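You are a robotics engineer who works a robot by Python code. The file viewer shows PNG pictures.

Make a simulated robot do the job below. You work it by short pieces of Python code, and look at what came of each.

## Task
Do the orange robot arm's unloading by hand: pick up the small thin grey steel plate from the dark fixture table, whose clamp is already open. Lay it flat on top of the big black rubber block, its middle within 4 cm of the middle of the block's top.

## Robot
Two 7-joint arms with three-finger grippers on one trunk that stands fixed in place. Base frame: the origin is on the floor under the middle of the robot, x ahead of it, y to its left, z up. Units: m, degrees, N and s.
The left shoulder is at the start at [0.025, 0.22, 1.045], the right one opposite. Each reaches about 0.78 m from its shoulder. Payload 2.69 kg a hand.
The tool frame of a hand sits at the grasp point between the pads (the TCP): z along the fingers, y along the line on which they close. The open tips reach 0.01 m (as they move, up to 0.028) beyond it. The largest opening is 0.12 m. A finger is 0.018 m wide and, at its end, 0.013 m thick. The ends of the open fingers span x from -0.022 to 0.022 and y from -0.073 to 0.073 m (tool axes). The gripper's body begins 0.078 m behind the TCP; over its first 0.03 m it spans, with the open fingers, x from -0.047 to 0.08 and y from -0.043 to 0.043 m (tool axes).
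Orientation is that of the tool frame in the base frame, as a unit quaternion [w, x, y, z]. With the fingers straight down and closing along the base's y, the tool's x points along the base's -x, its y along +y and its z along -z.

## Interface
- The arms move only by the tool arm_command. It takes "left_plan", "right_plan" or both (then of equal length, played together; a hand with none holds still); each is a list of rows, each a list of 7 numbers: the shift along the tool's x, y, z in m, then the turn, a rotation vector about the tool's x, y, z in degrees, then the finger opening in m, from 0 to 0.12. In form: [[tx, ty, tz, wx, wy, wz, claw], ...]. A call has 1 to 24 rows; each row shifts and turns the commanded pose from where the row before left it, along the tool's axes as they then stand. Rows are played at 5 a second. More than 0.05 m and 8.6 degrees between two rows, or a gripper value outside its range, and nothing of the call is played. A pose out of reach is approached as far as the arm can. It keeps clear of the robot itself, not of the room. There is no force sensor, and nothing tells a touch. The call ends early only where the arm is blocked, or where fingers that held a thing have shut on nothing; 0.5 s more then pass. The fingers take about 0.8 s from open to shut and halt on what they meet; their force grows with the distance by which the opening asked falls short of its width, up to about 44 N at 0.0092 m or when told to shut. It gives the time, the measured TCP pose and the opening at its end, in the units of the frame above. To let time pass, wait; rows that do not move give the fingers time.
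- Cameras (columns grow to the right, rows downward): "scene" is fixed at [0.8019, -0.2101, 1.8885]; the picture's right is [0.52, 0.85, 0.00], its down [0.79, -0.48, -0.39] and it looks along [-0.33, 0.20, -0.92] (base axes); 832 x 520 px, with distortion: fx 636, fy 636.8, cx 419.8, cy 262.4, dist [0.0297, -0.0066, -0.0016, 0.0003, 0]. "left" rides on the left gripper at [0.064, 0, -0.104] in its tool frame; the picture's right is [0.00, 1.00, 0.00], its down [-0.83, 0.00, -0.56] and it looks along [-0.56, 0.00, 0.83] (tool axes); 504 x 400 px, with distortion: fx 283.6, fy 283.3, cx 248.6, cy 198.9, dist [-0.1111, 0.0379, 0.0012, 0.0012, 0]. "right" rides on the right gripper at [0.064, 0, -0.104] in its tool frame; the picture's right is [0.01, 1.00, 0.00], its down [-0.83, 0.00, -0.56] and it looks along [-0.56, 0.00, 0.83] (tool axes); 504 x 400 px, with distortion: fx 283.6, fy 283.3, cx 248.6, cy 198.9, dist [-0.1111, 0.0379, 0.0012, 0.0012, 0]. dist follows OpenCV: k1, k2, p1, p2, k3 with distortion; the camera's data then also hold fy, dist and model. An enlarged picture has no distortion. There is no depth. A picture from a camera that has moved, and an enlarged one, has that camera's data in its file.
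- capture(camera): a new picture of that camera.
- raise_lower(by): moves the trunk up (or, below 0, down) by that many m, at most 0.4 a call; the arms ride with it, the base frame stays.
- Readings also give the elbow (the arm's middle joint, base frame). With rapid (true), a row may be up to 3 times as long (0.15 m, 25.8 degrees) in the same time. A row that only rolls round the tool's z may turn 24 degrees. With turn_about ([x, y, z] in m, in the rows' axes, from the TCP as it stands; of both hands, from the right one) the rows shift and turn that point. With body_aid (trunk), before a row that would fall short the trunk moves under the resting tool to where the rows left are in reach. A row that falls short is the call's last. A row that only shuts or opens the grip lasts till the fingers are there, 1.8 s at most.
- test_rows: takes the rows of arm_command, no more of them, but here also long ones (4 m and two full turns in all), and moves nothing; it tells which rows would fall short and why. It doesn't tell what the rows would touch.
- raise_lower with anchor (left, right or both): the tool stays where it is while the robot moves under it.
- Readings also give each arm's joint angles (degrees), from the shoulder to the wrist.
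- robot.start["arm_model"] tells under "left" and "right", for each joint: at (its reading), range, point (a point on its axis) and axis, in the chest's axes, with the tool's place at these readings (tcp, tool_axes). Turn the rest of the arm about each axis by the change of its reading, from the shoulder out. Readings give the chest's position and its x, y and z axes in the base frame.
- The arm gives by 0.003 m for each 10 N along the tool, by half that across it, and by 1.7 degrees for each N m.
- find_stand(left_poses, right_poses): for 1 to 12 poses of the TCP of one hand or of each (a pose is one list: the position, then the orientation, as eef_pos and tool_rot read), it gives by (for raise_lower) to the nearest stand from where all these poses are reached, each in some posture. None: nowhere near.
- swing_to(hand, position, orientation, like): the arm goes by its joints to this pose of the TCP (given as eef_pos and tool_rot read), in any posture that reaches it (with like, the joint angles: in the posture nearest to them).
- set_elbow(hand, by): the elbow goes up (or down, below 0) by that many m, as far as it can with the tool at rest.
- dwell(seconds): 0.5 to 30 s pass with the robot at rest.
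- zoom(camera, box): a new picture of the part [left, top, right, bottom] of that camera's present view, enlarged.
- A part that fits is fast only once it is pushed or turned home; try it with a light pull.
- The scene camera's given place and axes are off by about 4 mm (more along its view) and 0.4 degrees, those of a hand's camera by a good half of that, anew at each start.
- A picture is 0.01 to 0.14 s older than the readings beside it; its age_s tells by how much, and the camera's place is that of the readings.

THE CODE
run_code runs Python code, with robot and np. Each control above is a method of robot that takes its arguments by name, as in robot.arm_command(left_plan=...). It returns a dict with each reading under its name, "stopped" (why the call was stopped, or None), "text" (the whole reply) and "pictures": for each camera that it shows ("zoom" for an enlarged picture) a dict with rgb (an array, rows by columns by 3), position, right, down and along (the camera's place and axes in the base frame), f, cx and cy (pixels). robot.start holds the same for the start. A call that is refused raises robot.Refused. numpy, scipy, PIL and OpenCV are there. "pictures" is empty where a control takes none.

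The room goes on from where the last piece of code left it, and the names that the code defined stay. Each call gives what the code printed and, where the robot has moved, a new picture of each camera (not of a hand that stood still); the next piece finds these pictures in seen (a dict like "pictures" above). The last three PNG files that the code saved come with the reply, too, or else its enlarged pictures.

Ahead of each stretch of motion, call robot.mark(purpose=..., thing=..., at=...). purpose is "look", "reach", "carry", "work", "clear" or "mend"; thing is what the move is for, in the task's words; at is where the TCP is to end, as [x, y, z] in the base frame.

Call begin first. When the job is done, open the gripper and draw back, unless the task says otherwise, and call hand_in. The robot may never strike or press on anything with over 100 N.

Request:
begin()

```text
The code runs in /workdir/runs/start0.
time: 0.0
left_eef_pos: [0.3162, 0.1359, 1.1857]
left_tool_rot: [-0.001, 0.0, 1.0, 0.0]
left_gripper_width: 0.1202
left_joint angles: [169.6, 25.0, 68.8, 78.3, -35.7, -110.9, 52.6]
left_elbow: [0.1569, 0.3185, 1.2897]
right_eef_pos: [0.3746, -0.1566, 1.0799]
right_tool_rot: [0.001, 0.001, 1.0, 0.0]
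right_gripper_width: 0.1201
right_joint angles: [163.7, 28.6, 56.9, 89.5, -41.7, -93.4, 47.1]
right_elbow: [0.1793, -0.34, 1.2629]
trunk travel left (down, up): [-0.408, 0.03]
chest position: [0.0058, -0.001, 1.0507]
chest axes: [[0.9636, -0.0004, -0.2673], [0.0004, 1.0, 0.0], [0.2673, -0.0001, 0.9636]]
at 0 s; pictures: scene, right, left
```

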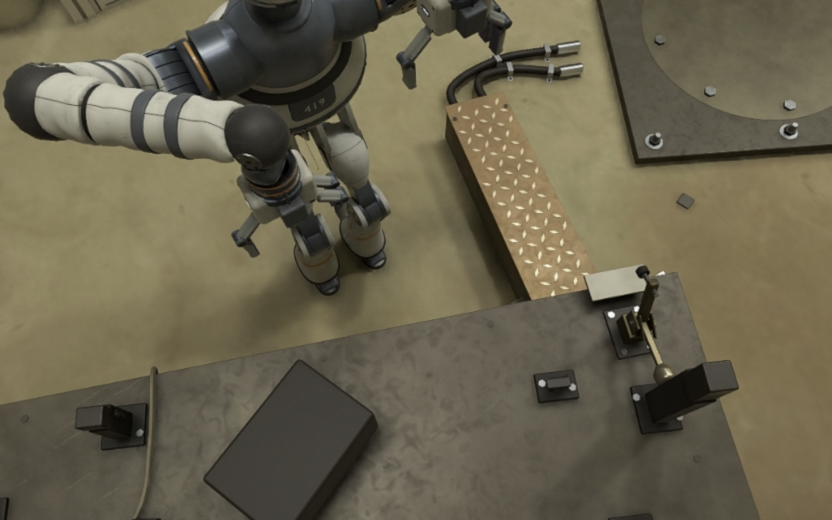

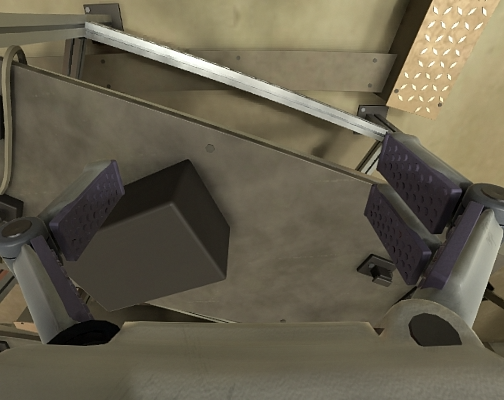

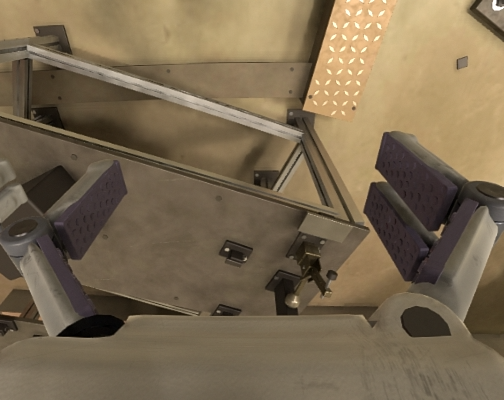

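```python
from PIL import Image
print(robot.start.keys())
print(robot.start['arm_model'])
for k,p in robot.start['pictures'].items():
    print(k,{a:b for a,b in p.items() if a!='rgb'})
z1=robot.zoom(camera='scene',box=[560,240,720,400])
z2=robot.zoom(camera='left',box=[270,195,380,305])
z3=robot.zoom(camera='scene',box=[180,340,420,520])
for i,z in enumerate([z1,z2,z3]):
    p=z['pictures']['zoom']
    print({a:b for a,b in p.items() if a!='rgb'},p['rgb'].shape)
    Image.fromarray(p['rgb']).save(f'z{i}.png')
```

```text
dict_keys(['stopped', 'text', 'time', 'left_eef_pos', 'left_tool_rot', 'left_gripper_width', 'left_joint angles', 'left_elbow', 'right_eef_pos', 'right_tool_rot', 'right_gripper_width', 'right_joint angles', 'right_elbow', 'trunk travel left (down, up)', 'chest position', 'chest axes', 'pictures', 'arm_model'])
{'left': {'at': [169.6, 25.0, 68.81, 78.29, -35.71, -110.91, 52.62], 'range': [[-66.0, 170.0], [-23.0, 147.0], [-147.0, 147.0], [2.0, 144.0], [-164.0, 164.0], [-115.0, 115.0], [-172.0, 172.0]], 'point': [[0.02, 0.1542, 0.0], [0.02, 0.2202, 0.0], [0.0343, 0.2571, 0.0779], [0.0798, 0.3194, 0.2687], [0.1206, 0.2721, 0.3343], [0.2031, 0.1366, 0.425], [0.2178, 0.1365, 0.372]], 'axis': [[0.0, -1.0, 0.0], [-0.9836, 0.0, 0.1806], [-0.1637, -0.4226, -0.8914], [0.8895, 0.3276, -0.3186], [-0.451, 0.7416, -0.4965], [-0.7653, -0.6076, -0.2125], [-0.2681, 0.0007, 0.9634]], 'slides': [False, False, False, False, False, False, False], 'tcp': [0.2621, 0.1364, 0.2127], 'tool_axes': [[-0.9634, -0.0006, -0.2681], [-0.0004, 1.0, -0.0008], [0.2681, -0.0007, -0.9634]]}, 'right': {'at': [163.69, 28.61, 56.94, 89.46, -41.71, -93.43, 47.14], 'range': [[-66.0, 170.0], [-23.0, 147.0], [-147.0, 147.0], [2.0, 144.0], [-164.0, 164.0], [-115.0, 115.0], [-172.0, 172.0]], 'point':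 [[0.02, -0.1542, 0.0], [0.02, -0.2202, 0.0], [0.0415, -0.2621, 0.0736], [0.1098, -0.3388, 0.2519], [0.1716, -0.2897, 0.2963], [0.2883, -0.1561, 0.3402], [0.303, -0.1561, 0.2872]], 'axis': [[0.0, -1.0, 0.0], [0.9597, 0.0, -0.2809], [0.2466, -0.4789, 0.8425], [-0.7309, 0.479, 0.4861], [0.6386, 0.7311, 0.2399], [0.7057, -0.6808, 0.1963], [0.268, 0.0001, -0.9634]], 'slides': [False, False, False, False, False, False, False], 'tcp': [0.3474, -0.1561, 0.1279], 'tool_axes': [[-0.9634, 0.0008, -0.268], [0.0008, 1.0, 0.0003], [0.268, 0.0001, -0.9634]]}}
scene {'position': array([ 0.8019, -0.2101,  1.8885]), 'right': array([0.5245, 0.8514, 0.    ]), 'down': array([ 0.7856, -0.484 , -0.3854]), 'along': array([-0.3281,  0.2022, -0.9228]), 'f': 636.0, 'cx': 419.8, 'cy': 262.4, 'fy': 636.8, 'dist': array([ 0.0297, -0.0066, -0.0016,  0.0003,  0.    ]), 'model': 'radial', 'age_s': 0.025}
right {'position': array([ 0.3106, -0.1564,  1.1843]), 'right': array([-0.0027,  1.    ,  0.0014]), 'down': array([0.8315, 0.0015, 0.5555]), 'along': array([ 0.5555,  0.0026, -0.8315]), 'f': 283.6, 'cx': 248.6, 'cy': 198.9, 'fy': 283.3, 'dist': array([-0.1111,  0.0379,  0.0012,  0.0012,  0.    ]), 'model': 'radial', 'age_s': 0.042}
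left {'position': array([0.2519, 0.1356, 1.2901]), 'right': array([0.0047, 1.    , 0.    ]), 'down': array([ 0.8313, -0.0039,  0.5558]), 'along': array([ 0.5558, -0.0026, -0.8313]), 'f': 283.6, 'cx': 248.6, 'cy': 198.9, 'fy': 283.3, 'dist': array([-0.1111,  0.0379,  0.0012,  0.0012,  0.    ]), 'model': 'radial', 'age_s': 0.019}
{'position': array([ 0.8019, -0.2101,  1.8885]), 'right': array([0.5245, 0.8514, 0.    ]), 'down': array([ 0.7856, -0.484 , -0.3854]), 'along': array([-0.3281,  0.2022, -0.9228]), 'f': 2066.9, 'cx': -295.9, 'cy': 72.2, 'age_s': 0.025} (518, 832, 3)
{'position': array([0.2519, 0.1356, 1.2901]), 'right': array([0.0047, 1.    , 0.    ]), 'down': array([ 0.8313, -0.0039,  0.5558]), 'along': array([ 0.5558, -0.0026, -0.8313]), 'f': 984.5, 'cx': -21.2, 'cy': 14.1, 'age_s': 0.019} (396, 504, 3)
{'position': array([ 0.8019, -0.2101,  1.8885]), 'right': array([0.5245, 0.8514, 0.    ]), 'down': array([ 0.7856, -0.484 , -0.3854]), 'along': array([-0.3281,  0.2022, -0.9228]), 'f': 1839.2, 'cx': 761.1, 'cy': -223.9, 'age_s': 0.025} (518, 832, 3)
at 0 s; pictures: z0.png, z1.png, z2.png
```

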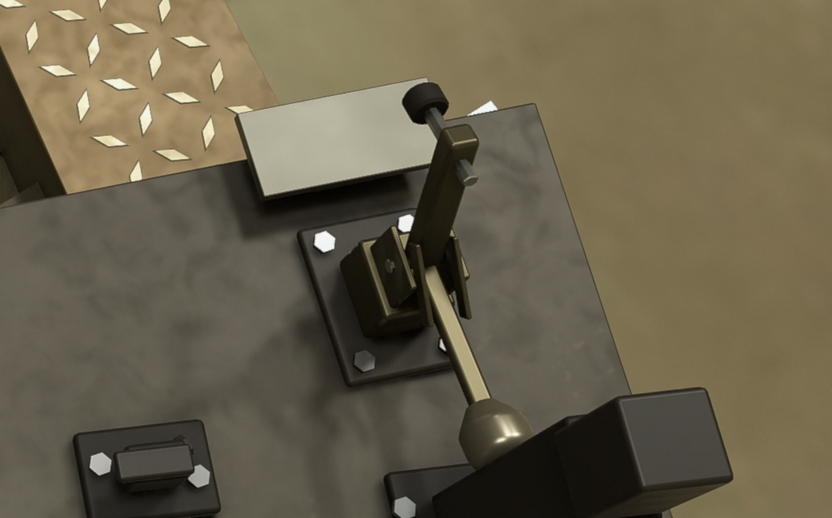

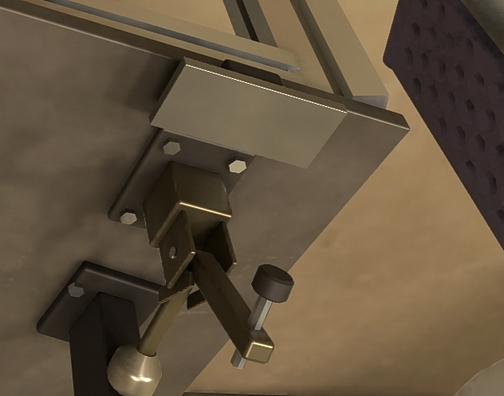

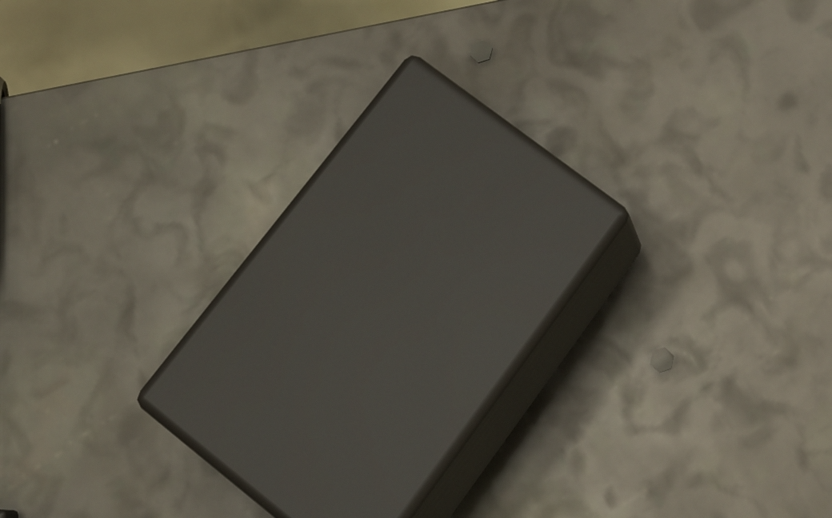

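```python
import cv2
def Z(cam,box,name):
    p=robot.zoom(camera=cam,box=box)['pictures']['zoom']
    Image.fromarray(p['rgb']).save(name+'.png')
    return p
def ray(p,uv):
    u,v=uv
    if 'dist' in p:
        K=np.array([[p['f'],0,p['cx']],[0,p['fy'],p['cy']],[0,0,1.]])
        x,y=cv2.undistortPointsIter(np.array([[[u,v]]],float),K,np.array(p['dist']),None,None,(3,100,1e-9))[0,0]
    else:
        x=(u-p['cx'])/p['f'];y=(v-p['cy'])/p['f']
    d=x*np.array(p['right'])+y*np.array(p['down'])+np.array(p['along'])
    return np.array(p['position']),d/np.linalg.norm(d)
def tri(*obs):
    A=np.zeros((3,3));b=np.zeros(3);R=[]
    for p,uv in obs:
        o,d=ray(p,uv);M=np.eye(3)-np.outer(d,d);A+=M;b+=M@o;R.append((o,M))
    X=np.linalg.solve(A,b)
    return X,[float(np.linalg.norm(M@(X-o))) for o,M in R]
def onz(p,uv,z):
    o,d=ray(p,uv);return o+d*(z-o[2])/d[2]
def proj(p,X):
    d=np.array(X)-p['position'];c=np.array([d@p['right'],d@p['down'],d@p['along']])
    if 'dist' in p:
        K=np.array([[p['f'],0,p['cx']],[0,p['fy'],p['cy']],[0,0,1.]])
        return cv2.projectPoints(c[None],np.zeros(3),np.zeros(3),K,np.array(p['dist']))[0][0,0]
    return np.array([p['cx']+p['f']*c[0]/c[2],p['cy']+p['f']*c[1]/c[2]])
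np.set_printoptions(precision=4,suppress=True)
S1=Z('scene',[565,250,700,335],'a')
L1=Z('left',[280,205,364,272],'b')
R1=Z('right',[50,145,260,320],'c')
S0=z1['pictures']['zoom'];L0=z2['pictures']['zoom'];SB=z3['pictures']['zoom']
```

```text
at 0 s; pictures: a.png, b.png, c.png
```

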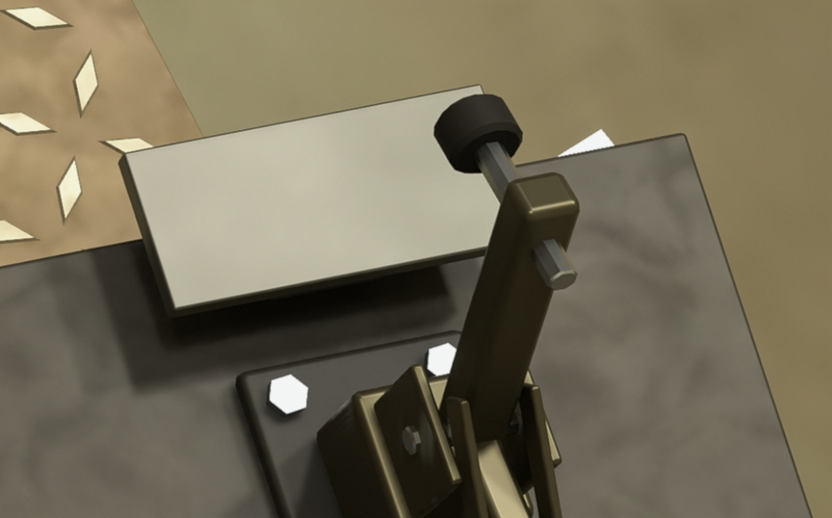

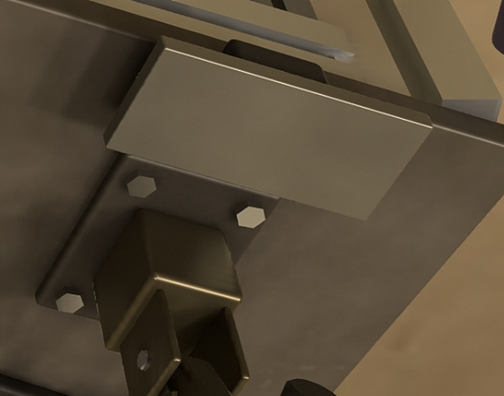

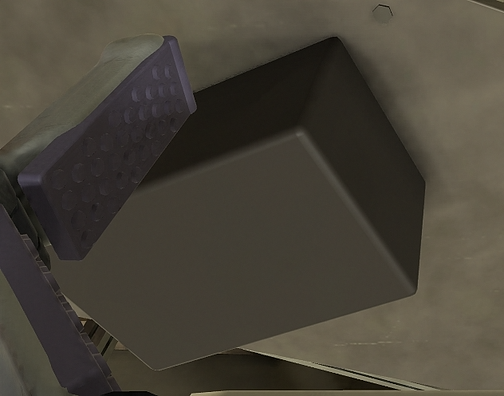

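```python
pts={'pl_near_r':((S1,(126,154)),(L1,(164,48))),
'pl_near_l':((S1,(480,86)),(L1,(431,127))),
'pl_far_r':((S1,(175,309)),(L1,(108,148))),
'bolt1':((S1,(289,394)),(L1,(142,186))),
'bolt2':((S1,(443,359)),(L1,(251,216))),
'bolt3':((S0,(364,360)),(L1,(69,302))),
'tablecorner':((S0,(535,104)),(L0,(409,128))),
'pad':((S0,(425,102)),(L0,(272,283))),
'armtip':((S0,(461,139)),(L0,(260,351))),
'screwend':((S0,(470,179)),(L0,(237,364))),
'ball':((S0,(495,435)),(L0,(134,371))),
'blk_near':((SB,(414,60)),(R1,(299,133))),
'blk_left':((SB,(625,212)),(R1,(414,291))),
'blk_left_bot':((SB,(640,247)),(R1,(426,182))),
'tbolt':((SB,(482,52)),(R1,(383,13))),
}
P={}
for k,v in pts.items():
    P[k],e=tri(*v);print(k,P[k],np.array(e))
for z in [P['pl_near_r'][2]]:
    print([onz(L1,uv,z) for uv in [(164,48),(431,127),(367,219),(108,148)]])
    print([onz(S1,uv,z) for uv in [(126,154),(480,86),(175,309)]])
z=P['blk_near'][2]
print([onz(SB,uv,z) for uv in [(414,60),(625,212),(142,400)]])
print([onz(R1,uv,z) for uv in [(299,133),(414,291),(157,369)]])
```

```text
pl_near_r [0.5999 0.2581 0.8256] [0.0028 0.0028]
pl_near_l [0.6376 0.361  0.8241] [0.0028 0.0028]
pl_far_r [0.6458 0.2418 0.8254] [0.002 0.002]
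bolt1 [0.6813 0.2615 0.8067] [0.0024 0.0024]
bolt2 [0.6966 0.3062 0.8073] [0.0023 0.0023]
bolt3 [0.7447 0.2379 0.8066] [0.0024 0.0024]
tablecorner [0.6779 0.4206 0.792 ] [0.0028 0.0028]
pad [0.6643 0.2927 0.9342] [0.0028 0.0028]
armtip [0.6916 0.2845 0.9562] [0.002 0.002]
screwend [0.7092 0.2765 0.9515] [0.0027 0.0027]
ball [0.8122 0.2382 0.88  ] [0.0026 0.0026]
blk_near [ 0.4984 -0.2444  0.9152] [0.0015 0.0015]
blk_left [ 0.628  -0.1879  0.9133] [0.0013 0.0013]
blk_left_bot [ 0.6294 -0.1868  0.7977] [0.0004 0.0004]
tbolt [ 0.4793 -0.2108  0.7977] [0.0011 0.0011]
[array([0.5986, 0.2553, 0.8256]), array([0.6352, 0.3572, 0.8256]), array([0.6804, 0.342 , 0.8256]), array([0.6446, 0.2398, 0.8256])]
[array([0.6002, 0.2611, 0.8256]), array([0.6378, 0.3633, 0.8256]), array([0.6461, 0.2438, 0.8256])]
[array([ 0.4989, -0.243 ,  0.9152]), array([ 0.6285, -0.1866,  0.9152]), array([ 0.5819, -0.4397,  0.9152])]
[array([ 0.4981, -0.2459,  0.9152]), array([ 0.6256, -0.1889,  0.9152]), array([ 0.7114, -0.3831,  0.9152])]
at 0 s; pictures: none, as the robot has not moved
```

```python
from scipy.spatial.transform import Rotation as Rot
G1=Z('scene',[205,135,385,265],'a')
G2=Z('scene',[380,0,530,100],'b')
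S2=Z('scene',[520,250,760,450],'c')
print('support',[onz(L1,uv,0.797) for uv in [(230,40),(321,66)]])
def q(R):
    x,y,z,w=Rot.from_matrix(R).as_quat();return [w,x,y,z]
def Rq(qq):
    return Rot.from_quat([qq[1],qq[2],qq[3],qq[0]]).as_matrix()
R0=np.diag([-1.,1,-1])
def ori(yaw,tilt):
    # yaw about base z ; tilt>0: body leans toward tool +x (camera side), fingers point to -x tool
    return Rot.from_euler('z',yaw,degrees=True).as_matrix()@R0@Rot.from_euler('y',-tilt,degrees=True).as_matrix()
c=np.array([0.641,0.301,0.825]);ang=np.radians(70)
el=np.array([np.cos(ang),np.sin(ang),0]);es=np.array([np.sin(ang),-np.cos(ang),0])
B=np.array([0.605,-0.314,0.914])
print(ori(0,20))
def fs(hand,poses):
    try:
        r=robot.find_stand(**{hand+'_poses':[list(map(float,p))+list(map(float,q(R))) for p,R in poses]})
        return r['text']
    except robot.Refused as e: return 'REF '+str(e)
up=np.array([0,0,1.])
for hand,yaw,tilt,off in [('left',-110,20,0.03),('left',70,-20,0.03),('left',-20,20,0),('right',70,20,-0.03),('right',-20,20,0),('left',70,20,-0.03),('left',-110,-20,-0.03)]:
    g=(c+off*el+0.015*up,ori(yaw,tilt))
    print(hand,yaw,tilt,'grasp',fs(hand,[g]))
    for dy in [-90,-45,0,45,90]:
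        Rz=Rot.from_euler('z',dy,degrees=True).as_matrix()
        p=(B+Rz@(off*el)+0.02*up,ori(yaw+dy,tilt))
        print('   ',dy,fs(hand,[g,p]))
```

```text
support [array([0.6163, 0.287 , 0.797 ]), array([0.6287, 0.3231, 0.797 ])]
[[-0.9397  0.      0.342 ]
 [ 0.      1.      0.    ]
 [-0.342   0.     -0.9397]]
left -110 20 grasp by: None
    -90 by: None
    -45 by: None
    0 by: None
    45 by: None
    90 by: None
left 70 -20 grasp by: None
    -90 by: None
    -45 by: None
    0 by: None
    45 by: None
    90 by: None
left -20 20 grasp by: -0.1
    -90 by: None
    -45 by: None
    0 by: None
    45 by: None
    90 by: None
right 70 20 grasp by: None
    -90 by: None
    -45 by: None
    0 by: None
    45 by: None
    90 by: None
right -20 20 grasp by: None
    -90 by: None
    -45 by: None
    0 by: None
    45 by: None
    90 by: None
left 70 20 grasp by: None
    -90 by: None
    -45 by: None
    0 by: None
    45 by: None
    90 by: None
left -110 -20 grasp by: None
    -90 by: None
    -45 by: None
    0 by: None
    45 by: None
    90 by: None
at 0 s; pictures: scene, a.png, b.png, c.png
```

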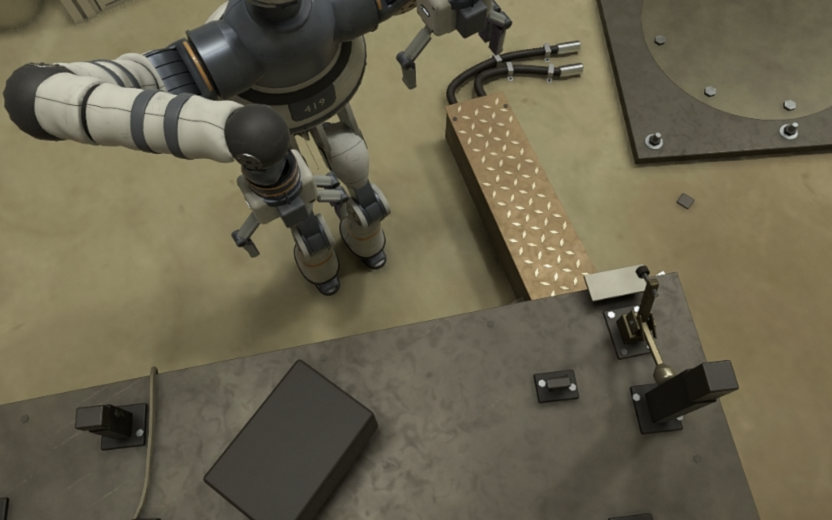

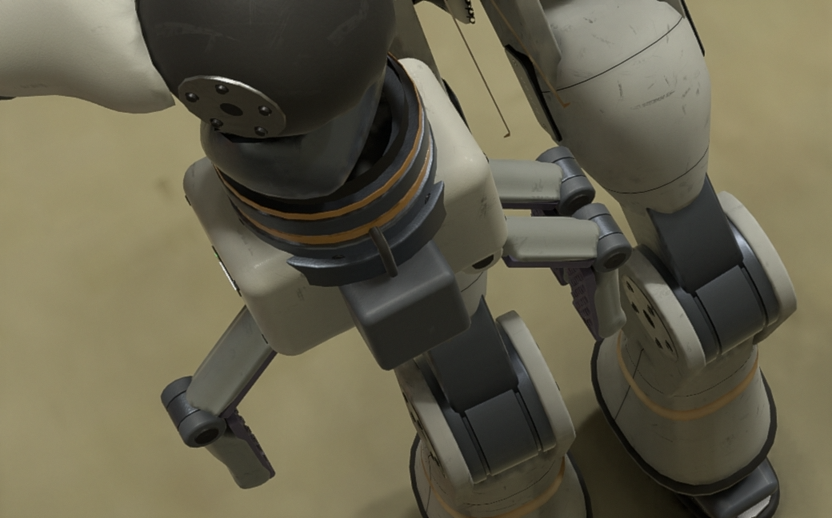

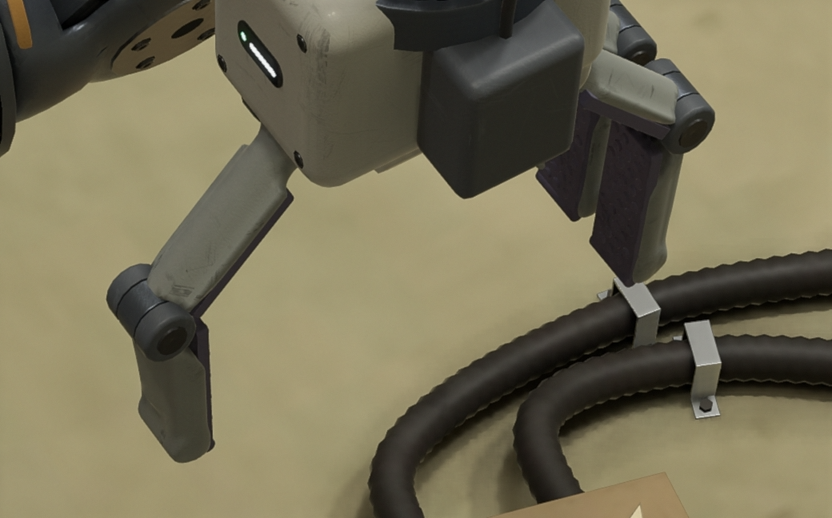

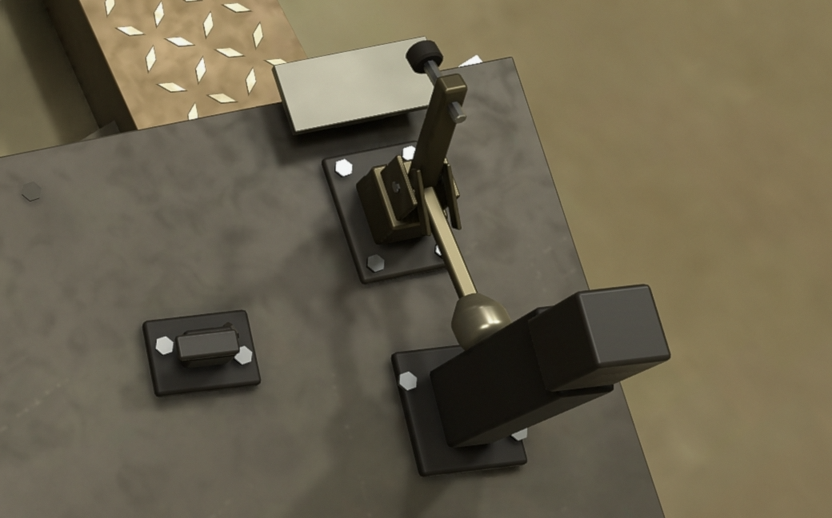

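```python
import time
t=time.time()
def fb(hand,p,R):
    return fs(hand,[(p,R)]).replace('by: ','')
for hand,name,p,yaws in [('left','plate',c+0.015*up,[-110,-65,-20,25,70]),('left','block',B+0.015*up+np.array([-.02,.02,0]),[-70,-45,-20]),('right','block',B+0.02*up,[-90,-45,0,45,90]),('right','plate',c+0.01*up-0.04*el,[20,45,70])]:
    print(hand,name)
    for yaw in yaws:
        print('  yaw',yaw,[(tl,fb(hand,p,ori(yaw,tl))) for tl in [0,10,20,30,45,60,75,90]])
print(time.time()-t)
```

```text
left plate
  yaw -110 [(0, 'None'), (10, 'None'), (20, 'None'), (30, 'None'), (45, 'None'), (60, 'None'), (75, 'None'), (90, 'None')]
  yaw -65 [(0, 'None'), (10, 'None'), (20, 'None'), (30, 'None'), (45, 'None'), (60, 'None'), (75, 'None'), (90, 'None')]
  yaw -20 [(0, 'None'), (10, 'None'), (20, '-0.1'), (30, '-0.1'), (45, '-0.1'), (60, '-0.1'), (75, '-0.1'), (90, '-0.1')]
  yaw 25 [(0, 'None'), (10, 'None'), (20, '-0.1'), (30, '-0.1'), (45, '-0.1'), (60, '0.0'), (75, '0.0'), (90, '-0.1')]
  yaw 70 [(0, 'None'), (10, 'None'), (20, 'None'), (30, 'None'), (45, 'None'), (60, '-0.1'), (75, '-0.2'), (90, '-0.3')]
left block
  yaw -70 [(0, 'None'), (10, 'None'), (20, 'None'), (30, 'None'), (45, 'None'), (60, 'None'), (75, 'None'), (90, 'None')]
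  yaw -45 [(0, 'None'), (10, 'None'), (20, 'None'), (30, 'None'), (45, 'None'), (60, 'None'), (75, 'None'), (90, 'None')]
  yaw -20 [(0, 'None'), (10, 'None'), (20, 'None'), (30, 'None'), (45, 'None'), (60, 'None'), (75, 'None'), (90, 'None')]
right block
  yaw -90 [(0, 'None'), (10, 'None'), (20, 'None'), (30, 'None'), (45, 'None'), (60, 'None'), (75, 'None'), (90, 'None')]
  yaw -45 [(0, 'None'), (10, 'None'), (20, 'None'), (30, '0.0'), (45, '-0.1'), (60, '0.0'), (75, '0.0'), (90, '0.0')]
  yaw 0 [(0, 'None'), (10, 'None'), (20, '0.0'), (30, '0.0'), (45, '0.0'), (60, '0.0'), (75, '0.0'), (90, '0.0')]
  yaw 45 [(0, 'None'), (10, 'None'), (20, 'None'), (30, '-0.1'), (45, '-0.1'), (60, '-0.1'), (75, '-0.1'), (90, '-0.1')]
  yaw 90 [(0, 'None'), (10, 'None'), (20, 'None'), (30, 'None'), (45, 'None'), (60, 'None'), (75, 'None'), (90, 'None')]
right plate
  yaw 20 [(0, 'None'), (10, 'None'), (20, 'None'), (30, 'None'), (45, 'None'), (60, 'None'), (75, 'None'), (90, 'None')]
  yaw 45 [(0, 'None'), (10, 'None'), (20, 'None'), (30, 'None'), (45, 'None'), (60, 'None'), (75, 'None'), (90, '-0.2')]
  yaw 70 [(0, 'None'), (10, 'None'), (20, 'None'), (30, 'None'), (45, 'None'), (60, 'None'), (75, 'None'), (90, 'None')]
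9.237718343734741
at 0 s; pictures: scene
```

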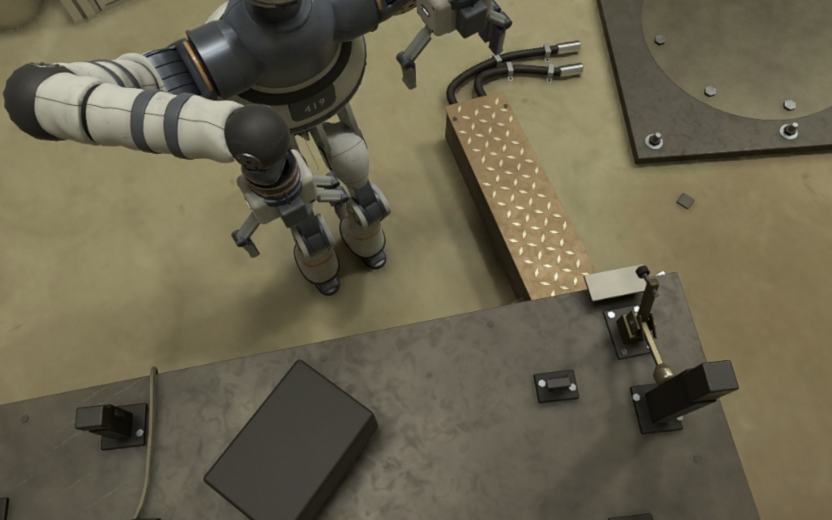

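```python
SC=robot.start['pictures']['scene'];LC=robot.start['pictures']['left'];RC=robot.start['pictures']['right']
def loc(X): 
    d=np.array(X)-c;return np.array([d@es,d@el,X[2]])
for z in [0.797,0.80]:
    print('edge scene',[loc(onz(S1,uv,z)) for uv in [(0,267),(140,240),(520,165),(685,134)]], loc(onz(SB,(10,96),z)))
    print('edge left',[loc(onz(L1,uv,z)) for uv in [(40,0),(150,35),(440,129),(503,148)]])
print('pedestal',onz(SC,(636,163),0.02),onz(SC,(600,0),0.02))
def horiz(yaw,pitch=0):
    a=np.radians(yaw);z=np.array([np.cos(a),np.sin(a),0]);y=up.copy();x=np.cross(y,z)
    return np.column_stack([x,y,z])@Rot.from_euler('x',pitch,degrees=True).as_matrix()
print(horiz(-20,5))
g=c+0.038*el-0.025*es-0.003*up
print(g,fb('left',g,horiz(-20)),fb('left',g-0.08*es,horiz(-20)))
for H in [(0.45,0,1.0),(0.42,-0.05,1.0),(0.5,-0.05,0.98),(0.5,0,0.95),(0.48,-0.1,1.0)]:
  for psi in [30,45,60]:
    a=np.radians(psi);l=np.array([np.cos(a),np.sin(a),0]);s=np.array([np.sin(a),-np.cos(a),0]);H=np.array(H)
    print(H,psi,fb('left',H+0.038*l-0.025*s,horiz(psi-90)),fb('right',H-0.02*l+0.02*up,ori(psi,10)),fb('right',H-0.03*l+0.08*up,ori(psi,10)))
for tl in [0,5,8,10,12,15]:
    print(tl,[fb('right',B+0.022*up-d*np.array([.987,-.16,0]),ori(-9,tl)) for d in [0.015,0.02,0.025,0.03,0.04,0.05]])
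L2=Z('left',[295,200,355,248],'a')
L3=Z('left',[350,115,504,300],'b')
L4=Z('left',[0,140,150,330],'c')
```

```text
edge scene [array([-0.007, -0.089,  0.797]), array([-0.0068, -0.0456,  0.797 ]), array([-0.0068,  0.0737,  0.797 ]), array([-0.0063,  0.1259,  0.797 ])] [-0.0077 -0.8162  0.797 ]
edge left [array([-0.0111, -0.0961,  0.797 ]), array([-0.0104, -0.0508,  0.797 ]), array([-0.0075,  0.0756,  0.797 ]), array([-0.0075,  0.104 ,  0.797 ])]
edge scene [array([-0.0061, -0.09  ,  0.8   ]), array([-0.0059, -0.0467,  0.8   ]), array([-0.0059,  0.0723,  0.8   ]), array([-0.0054,  0.1244,  0.8   ])] [-0.0068 -0.8152  0.8   ]
edge left [array([-0.0129, -0.0972,  0.8   ]), array([-0.0122, -0.0523,  0.8   ]), array([-0.0094,  0.0733,  0.8   ]), array([-0.0093,  0.1016,  0.8   ])]
pedestal [0.2118 1.0139 0.02  ] [-0.4222  1.3496  0.02  ]
[[ 0.342   0.0819  0.9361]
 [ 0.9397 -0.0298 -0.3407]
 [ 0.      0.9962 -0.0872]]
[0.6305 0.3453 0.822 ] -0.1 0.0
[0.45 0.   1.  ] 30 0.0 0.0 0.0
[0.45 0.   1.  ] 45 0.0 0.0 0.0
[0.45 0.   1.  ] 60 0.0 0.0 0.0
[ 0.42 -0.05  1.  ] 30 0.0 0.0 0.0
[ 0.42 -0.05  1.  ] 45 0.0 0.0 0.0
[ 0.42 -0.05  1.  ] 60 0.0 0.0 0.0
[ 0.5  -0.05  0.98] 30 0.0 0.0 0.0
[ 0.5  -0.05  0.98] 45 0.0 0.0 0.0
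[ 0.5  -0.05  0.98] 60 0.0 0.0 0.0
[0.5  0.   0.95] 30 0.0 0.0 0.0
[0.5  0.   0.95] 45 0.0 0.0 0.0
[0.5  0.   0.95] 60 0.0 0.0 0.0
[ 0.48 -0.1   1.  ] 30 0.0 0.0 0.0
[ 0.48 -0.1   1.  ] 45 0.0 0.0 0.0
[ 0.48 -0.1   1.  ] 60 0.0 0.0 0.0
0 ['None', 'None', 'None', 'None', 'None', 'None']
5 ['None', 'None', 'None', 'None', 'None', '0.0']
8 ['None', 'None', 'None', 'None', '0.0', '0.0']
10 ['None', 'None', 'None', '0.0', '0.0', '0.0']
12 ['None', '0.0', '0.0', '0.0', '0.0', '0.0']
15 ['0.0', '0.0', '0.0', '0.0', '0.0', '0.0']
at 0 s; pictures: scene, a.png, b.png, c.png
```

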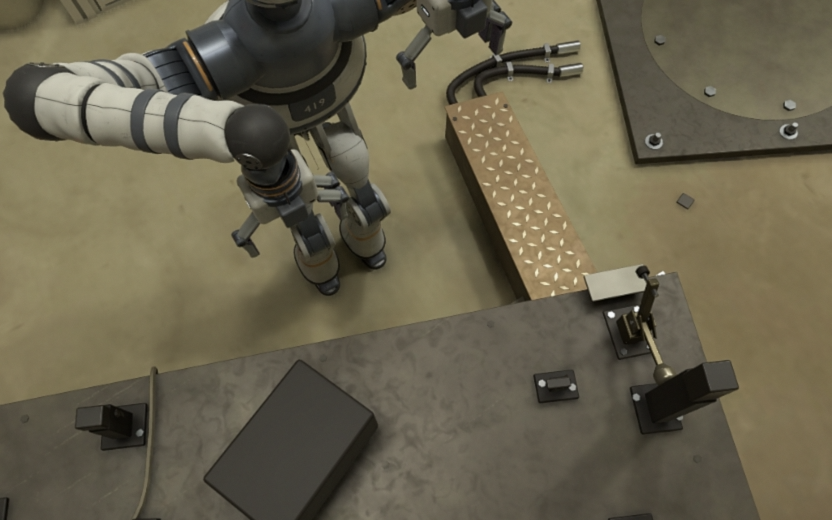

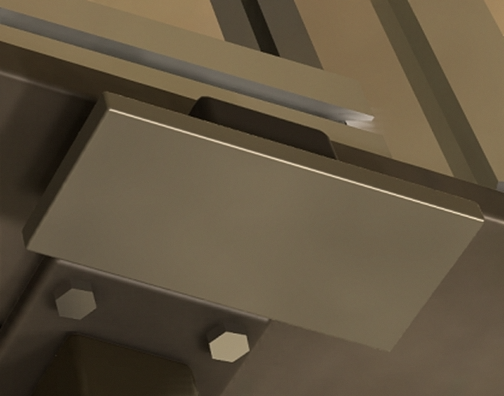

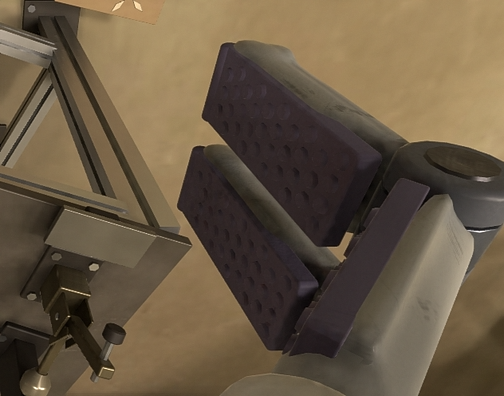

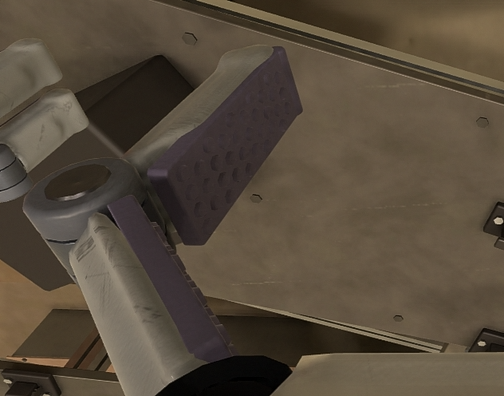

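```python
from scipy.spatial.transform import Slerp
from scipy.optimize import least_squares
def rows_from(p0,Ra,poses):
    rows=[];p=np.array(p0,float);R=Ra.copy()
    for pp,RR,w in poses:
        t=R.T@(np.array(pp)-p);rv=Rot.from_matrix(R.T@RR).as_rotvec(degrees=True)
        rows.append([float(v) for v in [*t,*rv,w]]);p=np.array(pp);R=RR
    return rows
def bez(pts,t):
    pts=[np.array(p,float) for p in pts]
    while len(pts)>1: pts=[(1-t)*a+t*b for a,b in zip(pts[:-1],pts[1:])]
    return pts[0]
def ease(n,a=0.2):
    t=(np.arange(n)+.5)/n;v=np.minimum(1,np.minimum(t,1-t)/a);return np.cumsum(v)/v.sum()
def path(pts,Ra,Rb,wa,wb,n,a=0.2,r0=0,r1=1):
    sl=Slerp([0,1],Rot.from_matrix([Ra,Rb]));out=[]
    for s in ease(n,a):
        s=min(s,1.);out.append((bez(pts,s),sl(np.clip((s-r0)/(r1-r0),0,1)).as_matrix(),wa+(wb-wa)*s))
    return out
def mx(rows):
    r=np.array(rows);return np.linalg.norm(r[:,:3],axis=1).max(),np.linalg.norm(r[:,3:6],axis=1).max()
st=robot.start
pL=np.array(st['left_eef_pos']);RL=Rq(st['left_tool_rot']);pR=np.array(st['right_eef_pos']);RR=Rq(st['right_tool_rot'])
Rg=horiz(-20)
pre=g-0.075*es+0.0*up
P1=path([pL,(pL+pre)/2+np.array([0.02,0.1,0.05]),pre-0.06*es+0.02*up,pre],RL,Rg,0.12,0.03,20,a=0.15)
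rows=rows_from(pL,RL,P1+[(g,Rg,0.02)])
print(mx(rows[:-1]))
print(robot.test_rows(left_plan=rows)['text'])
AM=st['arm_model']
def fk(hand,qd,rd):
    m=AM[hand];R=np.eye(3);t=np.zeros(3);pts=[]
    for i in range(7):
        a=np.array(m['axis'][i]);pt=np.array(m['point'][i]);pts.append(R@pt+t)
        Ri=Rot.from_rotvec(a/np.linalg.norm(a)*np.radians(qd[i]-m['at'][i])).as_matrix()
        t=R@(pt-Ri@pt)+t;R=R@Ri
    C=np.array(rd['chest axes']).T;o=np.array(rd['chest position'])
    return o+C@(R@np.array(m['tcp'])+t),C@R@np.array(m['tool_axes']).T,np.array([o+C@p for p in pts])
print(fk('left',st['left_joint angles'],st))
def iks(hand,p,R,rd,n=30,seed=0):
    rg=np.array(AM[hand]['range']);rs=np.random.RandomState(seed);out=[]
    for i in range(n):
        q0=rs.uniform(rg[:,0],rg[:,1])
        def f(x):
            a,b,_=fk(hand,x,rd);return np.r_[(a-p)*5,Rot.from_matrix(b.T@R).as_rotvec()]
        s=least_squares(f,q0,bounds=(rg[:,0],rg[:,1]),max_nfev=60)
        if s.cost<1e-6: out.append((s.x,fk(hand,s.x,rd)[2][3]))
    return out
for x,e in sorted(iks('left',g,Rg,st),key=lambda v:v[1][2]): print(x.round(0),e)
```

```text
(np.float64(0.04583607898709123), np.float64(7.77751182055922))
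left hand would fall short: row 14, 15, 16, 17, 18, 19, 20, 21 (row 14: joint 5 at its end (1 is at the shoulder); short by 0.021 m and 7.0 degrees; another posture of the arm reaches the last pose; with body_aid the robot looks for a place from which the rows are in reach)
(array([0.3153, 0.1353, 1.1855]), array([[-1.    ,  0.0002,  0.0007],
       [ 0.0002,  1.    , -0.0007],
       [-0.0007, -0.0007, -1.    ]]), array([[0.0251, 0.1532, 1.0454],
       [0.0252, 0.2192, 1.0454],
       [0.0598, 0.2561, 1.1166],
       [0.1547, 0.3183, 1.2883],
       [0.2115, 0.271 , 1.3406],
       [0.3152, 0.1355, 1.4059],
       [0.3152, 0.1354, 1.3509]]))
[  56.   -2. -126.   67.   56.   67.    2.] [0.2287 0.2337 0.8356]
[  70.   -8. -101.   67. -144.  -79.  171.] [0.2663 0.2084 0.88  ]
[  70.   -8. -100.   67. -144.  -79.  171.] [0.2668 0.2083 0.8807]
[  71.   -8.  -99.   67. -145.  -79.  170.] [0.2686 0.2077 0.8835]
[ 56.  52. 128.  67.  27. -19. 126.] [0.1662 0.4331 0.9041]
[  56.   52.  127.   67. -152.   19.  -54.] [0.1665 0.4334 0.9047]
[ 58.  53. 123.  67.  35. -20. 121.] [0.1687 0.4359 0.911 ]
[  59.   53.  121.   67. -143.   20.  -60.] [0.1696 0.4367 0.9133]
[  83.   -7.  -78.   67. -162.  -85.  158.] [0.2935 0.2092 0.9291]
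[ 69.  55. 103.  67.  58. -26. 108.] [0.1802 0.4428 0.9378]
[  74.   56.   95.   67. -115.   28.  -75.] [0.1854 0.4438 0.9479]
[ 74.  56.  94.  67.  66. -28. 104.] [0.186  0.4438 0.949 ]
[  84.   55.   76.   67. -102.   34.  -79.] [0.1987 0.4426 0.9705]
[ 92.  53.  62.  67.  86. -39. 100.] [0.2102 0.4383 0.9871]
[ 92.  53.  62.  67.  87. -40. 100.] [0.2105 0.4381 0.9875]
[ 97.  51.  52.  67.  92. -43.  99.] [0.2193 0.4331 0.9987]
[105.   8. -33.  67. -24.  84. -51.] [0.3111 0.2762 1.0209]
[107.  43.  27.  67. -73.  55. -78.] [0.2472 0.4088 1.0266]
[110.  37.  15.  67. 116. -61. 105.] [0.2632 0.3892 1.0374]
at 0 s; pictures: scene
```

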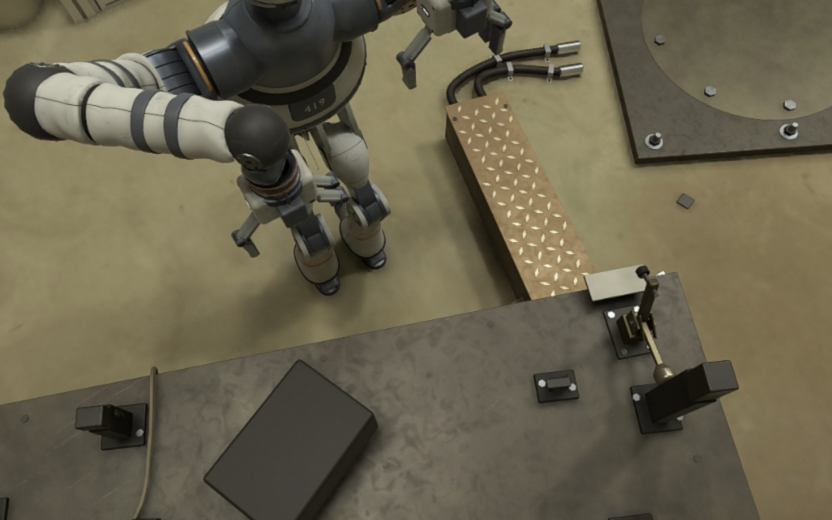

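```python
def ik(hand,p,R,rd,q0):
    rg=np.array(AM[hand]['range']);q0=np.clip(np.array(q0,float),rg[:,0]+.01,rg[:,1]-.01)
    def f(x):
        a,b,_=fk(hand,x,rd);return np.r_[(a-p)*5,Rot.from_matrix(b.T@R).as_rotvec(),(x-q0)*2e-5]
    return least_squares(f,q0,bounds=(rg[:,0],rg[:,1])).x
qa=np.array(st['left_joint angles'])
qb=ik('left',pre,Rg,st,[85,60,65,85,86,-39,100]);print(qb,fk('left',qb,st)[2][[3,5]])
JP=[]
for s in np.linspace(0,1,11):
    a,b,pt=fk('left',qa+(qb-qa)*s,st);JP.append((a,b));print(round(s,1),a,loc(a),b[:,2],pt[3],pt[5])
for mid1,mid2,r0,r1 in [(pL+np.array([0.12,0.05,-0.06]),pre-0.02*es+0.08*up,0,1),(pL+np.array([0.12,0.08,-0.1]),pre-0.02*es+0.08*up,0.1,1),(pL+np.array([0.12,0.06,-0.1]),pre+0.12*up,0,1)]:
    P1=path([pL,mid1,mid2,pre],RL,Rg,0.12,0.03,22,a=0.15,r0=r0,r1=r1)
    rows=rows_from(pL,RL,P1+[(g,Rg,0.02)])
    print(mx(rows[:-1]),robot.test_rows(left_plan=rows)['text'])
```

```text
[ 88.4823  68.1372  66.2025  83.0392  83.2419 -40.098   93.3786] [[0.1485 0.4798 0.9956]
 [0.3529 0.4462 0.822 ]]
0.0 [0.3153 0.1353 1.1855] [-0.2494 -0.2672  1.1855] [ 0.0007 -0.0007 -1.    ] [0.1547 0.3183 1.2883] [0.3152 0.1355 1.4059]
0.1 [0.3178 0.1079 1.1569] [-0.2376 -0.292   1.1569] [-0.2191 -0.2746 -0.9363] [0.1831 0.3388 1.2607] [0.3662 0.1684 1.3632]
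0.2 [0.3228 0.0849 1.1456] [-0.2251 -0.3119  1.1456] [-0.3918 -0.5286 -0.7531] [0.2055 0.3585 1.2289] [0.4092 0.2014 1.3115]
0.3 [0.3388 0.0714 1.1465] [-0.2055 -0.3191  1.1465] [-0.4712 -0.7389 -0.4817] [0.221  0.3775 1.1944] [0.4427 0.2342 1.2525]
0.4 [0.3701 0.0716 1.1501] [-0.1761 -0.3082  1.1501] [-0.4308 -0.8856 -0.1734] [0.2294 0.3956 1.1585] [0.4651 0.2668 1.1883]
0.5 [0.4161 0.0882 1.1459] [-0.1385 -0.2769  1.1459] [-0.2703 -0.9562  0.1127] [0.2305 0.4127 1.1229] [0.4757 0.2988 1.1209]
0.6 [0.4705 0.1217 1.124 ] [-0.0989 -0.2268  1.124 ] [-0.0157 -0.9466  0.3219] [0.2248 0.4286 1.089 ] [0.4739 0.3302 1.053 ]
0.7 [0.5231 0.1708 1.0787] [-0.0662 -0.1627  1.0787] [ 0.2863 -0.8628  0.4166] [0.2127 0.4434 1.0582] [0.46   0.3608 0.9868]
0.8 [0.5621 0.232  1.0092] [-0.0505 -0.0918  1.0092] [ 0.5796 -0.7193  0.383 ] [0.1952 0.4569 1.0317] [0.4344 0.3905 0.9248]
0.9 [0.5768 0.3006 0.9206] [-0.0602 -0.0223  0.9206] [ 0.8105 -0.5374  0.2331] [0.1734 0.4691 1.0106] [0.3982 0.4189 0.8692]
1.0 [0.56   0.3709 0.822 ] [-0.1    0.038  0.822] [ 0.9397 -0.342  -0.    ] [0.1485 0.4798 0.9956] [0.3529 0.4462 0.822 ]
(np.float64(0.03258863220048349), np.float64(7.06016849730376)) left hand would fall short: row 16, 17, 18, 19, 20, 21, 22, 23 (row 16: joint 3, 5 at its end (1 is at the shoulder); short by 0.006 m and 2.0 degrees; another posture of the arm reaches the last pose; with body_aid the robot looks for a place from which the rows are in reach)
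(np.float64(0.0320644999449308), np.float64(7.844631663670846)) left hand would fall short: row 17, 18, 19, 20, 21, 22, 23 (row 17: joint 3, 5 at its end (1 is at the shoulder); short by 0.021 m and 8.0 degrees; another posture of the arm reaches the last pose; with body_aid the robot looks for a place from which the rows are in reach)
(np.float64(0.03096447616337587), np.float64(7.06016849730376)) left hand would fall short: row 17, 18, 19, 20, 21, 22, 23 (row 17: joint 3, 5 at its end (1 is at the shoulder); short by 0.02 m and 6.0 degrees; another posture of the arm reaches the last pose; with body_aid the robot looks for a place from which the rows are in reach)
at 0 s; pictures: scene
```

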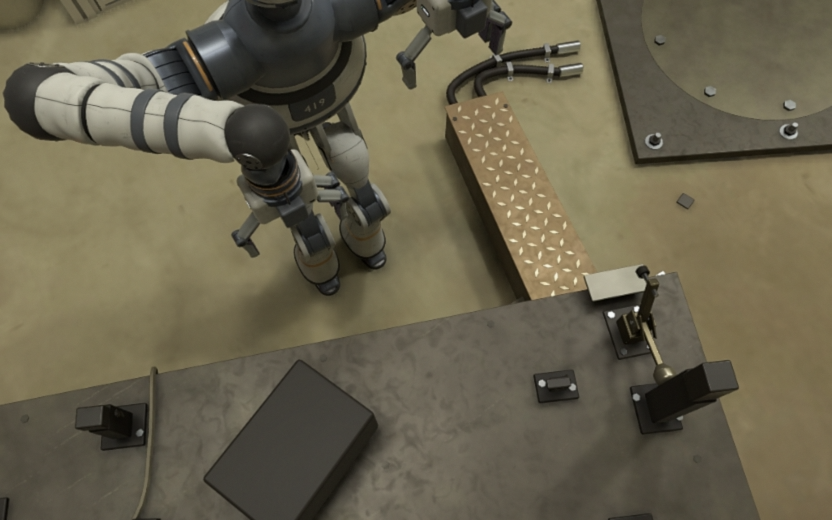

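```python
def rsl(A,Bm,t): return A@Rot.from_rotvec(t*Rot.from_matrix(A.T@Bm).as_rotvec()).as_matrix()
def mk(k,n=24,end=pre):
    out=[]
    for s in ease(n,0.1):
        s=min(s,1.)
        Rs=rsl(RL,Rg,s);Rj=fk('left',qa+(qb-qa)*s,st)[1]
        out.append((bez([pL,pL+np.array([0.10,0.04,-0.08]),end+0.10*up-0.03*el-0.01*es,end],s),rsl(Rs,Rj,k) if s<0.9999 else Rg,0.12+(0.03-0.12)*s))
    return out
for k in [0.3,0.45,0.6,0.8,1.0]:
    P1=mk(k,23)
    rows=rows_from(pL,RL,P1+[(g,Rg,0.02)])
    r=robot.test_rows(left_plan=rows)
    print(k,mx(rows[:-1]),r['text'])
print(r.keys())
```

```text
0.3 (np.float64(0.02810119861144453), np.float64(108.90282462087174)) left hand would fall short: row 12, 13, 14, 15, 16, 17, 18, 19, 20, 21, 22, 23, 24 (row 12: joint 4, 5 at its end (1 is at the shoulder); short by 0.006 m and 23.0 degrees; another posture of the arm reaches the last pose; with body_aid the robot looks for a place from which the rows are in reach)
0.45 (np.float64(0.02810119861144453), np.float64(160.24652940799362)) left hand would fall short: row 12, 13, 14, 15, 16, 17, 18, 19, 20, 21, 22, 23, 24 (row 12: joint 4, 5 at its end (1 is at the shoulder); short by 0.008 m and 49.0 degrees; another posture of the arm reaches the last pose; with body_aid the robot looks for a place from which the rows are in reach)
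0.6 (np.float64(0.02810119861144453), np.float64(148.40863322257482)) left hand would fall short: row 12, 13, 14, 15, 16 (row 12: joint 6 at its end (1 is at the shoulder); short by 0.029 m and 149.0 degrees; another posture of the arm reaches the last pose; with body_aid the robot looks for a place from which the rows are in reach)
0.8 (np.float64(0.028101198611444524), np.float64(79.95015185018778)) left hand would fall short: row 9, 10, 11, 12 (row 9: joint 6 at its end (1 is at the shoulder); short by 0.019 m and 5.0 degrees; another posture of the arm reaches the last pose; with body_aid the robot looks for a place from which the rows are in reach)
1.0 (np.float64(0.028101198611444535), np.float64(11.849377734172721)) left hand would fall short: row 9, 10, 11, 12, 13, 14 (row 9: joint 6 at its end (1 is at the shoulder); short by 0.02 m and 9.0 degrees; another posture of the arm reaches the last pose; with body_aid the robot looks for a place from which the rows are in reach)
dict_keys(['stopped', 'text', 'left hand would fall short', 'pictures'])
at 0 s; pictures: scene
```

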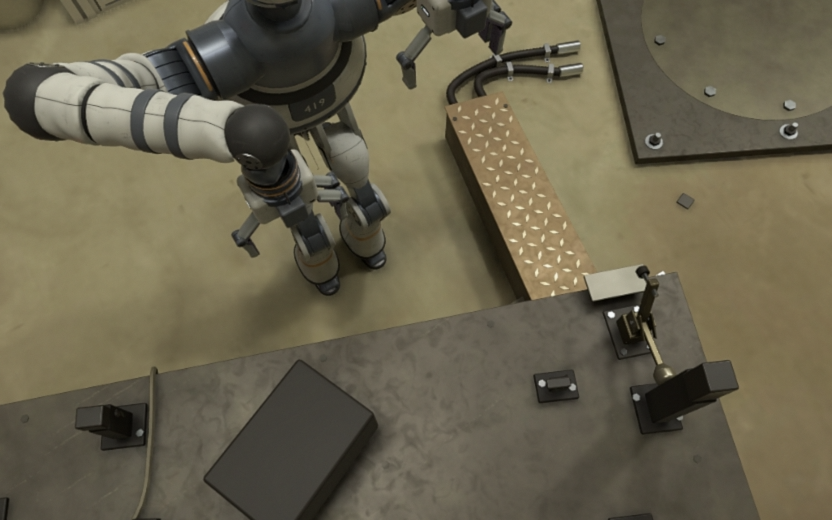

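```python
pre=g-0.10*es
qb=ik('left',pre,Rg,st,[92,62,60,88,-97,40,-85]);print(qb,pre)
for s in np.linspace(0,1,11):
    a,b,pt=fk('left',qa+(qb-qa)*s,st);print(round(s,1),a,loc(a),b[:,2],pt[3],pt[5],proj(SC,pt[3]).round(),proj(SC,pt[5]).round(),proj(SC,a).round())
print(ik('left',g,Rg,st,qb))
for psi,H in [(45,(0.48,-0.05,1.0)),(35,(0.48,-0.08,1.0))]:
    a=np.radians(psi);l=np.array([np.cos(a),np.sin(a),0]);s=np.array([np.sin(a),-np.cos(a),0]);H=np.array(H)
    print(ik('left',H+0.038*l-0.025*s,horiz(psi-90),st,qb),ik('right',H-0.02*l+0.02*up,ori(psi,12),st,st['right_joint angles']))
```

```text
[ 92.2414  71.7036  60.0163  87.1484 -96.254   42.7254 -87.6059] [0.5365 0.3795 0.822 ]
0.0 [0.3153 0.1353 1.1855] [-0.2494 -0.2672  1.1855] [ 0.0007 -0.0007 -1.    ] [0.1547 0.3183 1.2883] [0.3152 0.1355 1.4059] [ 501. -132.] [457. -84.] [448.  60.]
0.1 [0.3896 0.1291 1.1474] [-0.1775 -0.2475  1.1474] [ 0.1084 -0.1895 -0.9759] [0.1815 0.3405 1.2609] [0.3658 0.1709 1.3624] [ 523. -107.] [507. -33.] [472. 117.]
0.2 [0.4603 0.1332 1.1085] [-0.1124 -0.2195  1.1085] [ 0.2378 -0.3307 -0.9133] [0.2022 0.3619 1.2295] [0.4079 0.2061 1.3098] [540. -83.] [546.  15.] [500. 168.]
0.3 [0.5235 0.1487 1.068 ] [-0.0583 -0.1833  1.068 ] [ 0.3794 -0.4187 -0.8251] [0.2161 0.3824 1.1954] [0.44   0.241  1.2498] [553. -62.] [575.  57.] [530. 210.]
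0.4 [0.5752 0.1745 1.0257] [-0.0185 -0.1413  1.0257] [ 0.521  -0.4564 -0.7213] [0.2229 0.4017 1.1603] [0.4605 0.2751 1.1846] [561. -45.] [594.  90.] [560. 241.]
0.5 [0.6121 0.2084 0.9826] [ 0.0045 -0.0969  0.9826] [ 0.6511 -0.4538 -0.6084] [0.2225 0.4198 1.1255] [0.4686 0.3085 1.1167] [566. -31.] [604. 114.] [586. 261.]
0.6 [0.6317 0.2469 0.9405] [ 0.0098 -0.054   0.9405] [ 0.7609 -0.4256 -0.4898] [0.2152 0.4366 1.0926] [0.4641 0.3407 1.0485] [567. -21.] [607. 129.] [607. 269.]
0.7 [0.6332 0.2862 0.9015] [-0.0023 -0.0166  0.9015] [ 0.8453 -0.3878 -0.3676] [0.2017 0.4519 1.063 ] [0.4469 0.3717 0.9825] [566. -16.] [604. 136.] [620. 267.]
0.8 [0.6168 0.3229 0.8677] [-0.0302  0.0123  0.8677] [ 0.9026 -0.355  -0.2435] [0.1828 0.4656 1.038 ] [0.4179 0.4011 0.9213] [563. -15.] [598. 136.] [625. 257.]
0.9 [0.5839 0.3544 0.8407] [-0.0719  0.0307  0.8407] [ 0.9335 -0.3379 -0.1201] [0.1597 0.4777 1.0185] [0.3783 0.4289 0.8672] [558. -18.] [590. 131.] [623. 240.]
1.0 [0.5365 0.3795 0.822 ] [-0.125  0.038  0.822] [ 0.9397 -0.342  -0.    ] [0.1336 0.488  1.0052] [0.3295 0.4549 0.822 ] [553. -23.] [579. 121.] [614. 218.]
[ 91.6912  53.5409  62.5145  66.6826 -93.8414  39.2713 -80.4471]
[ 132.7868   34.3763   47.7111  122.6195  -33.4553   45.2648 -129.7212] [146.0545  19.1736  65.0869  79.3134 -52.5202 -77.4752   6.4692]
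[ 127.7817   33.0124   52.9147  113.0666  -49.4077   33.1342 -117.1526] [148.6777  22.7057  62.3319  83.4874 -53.4651 -76.5612  15.607 ]
at 0 s; pictures: none, as the robot has not moved
```

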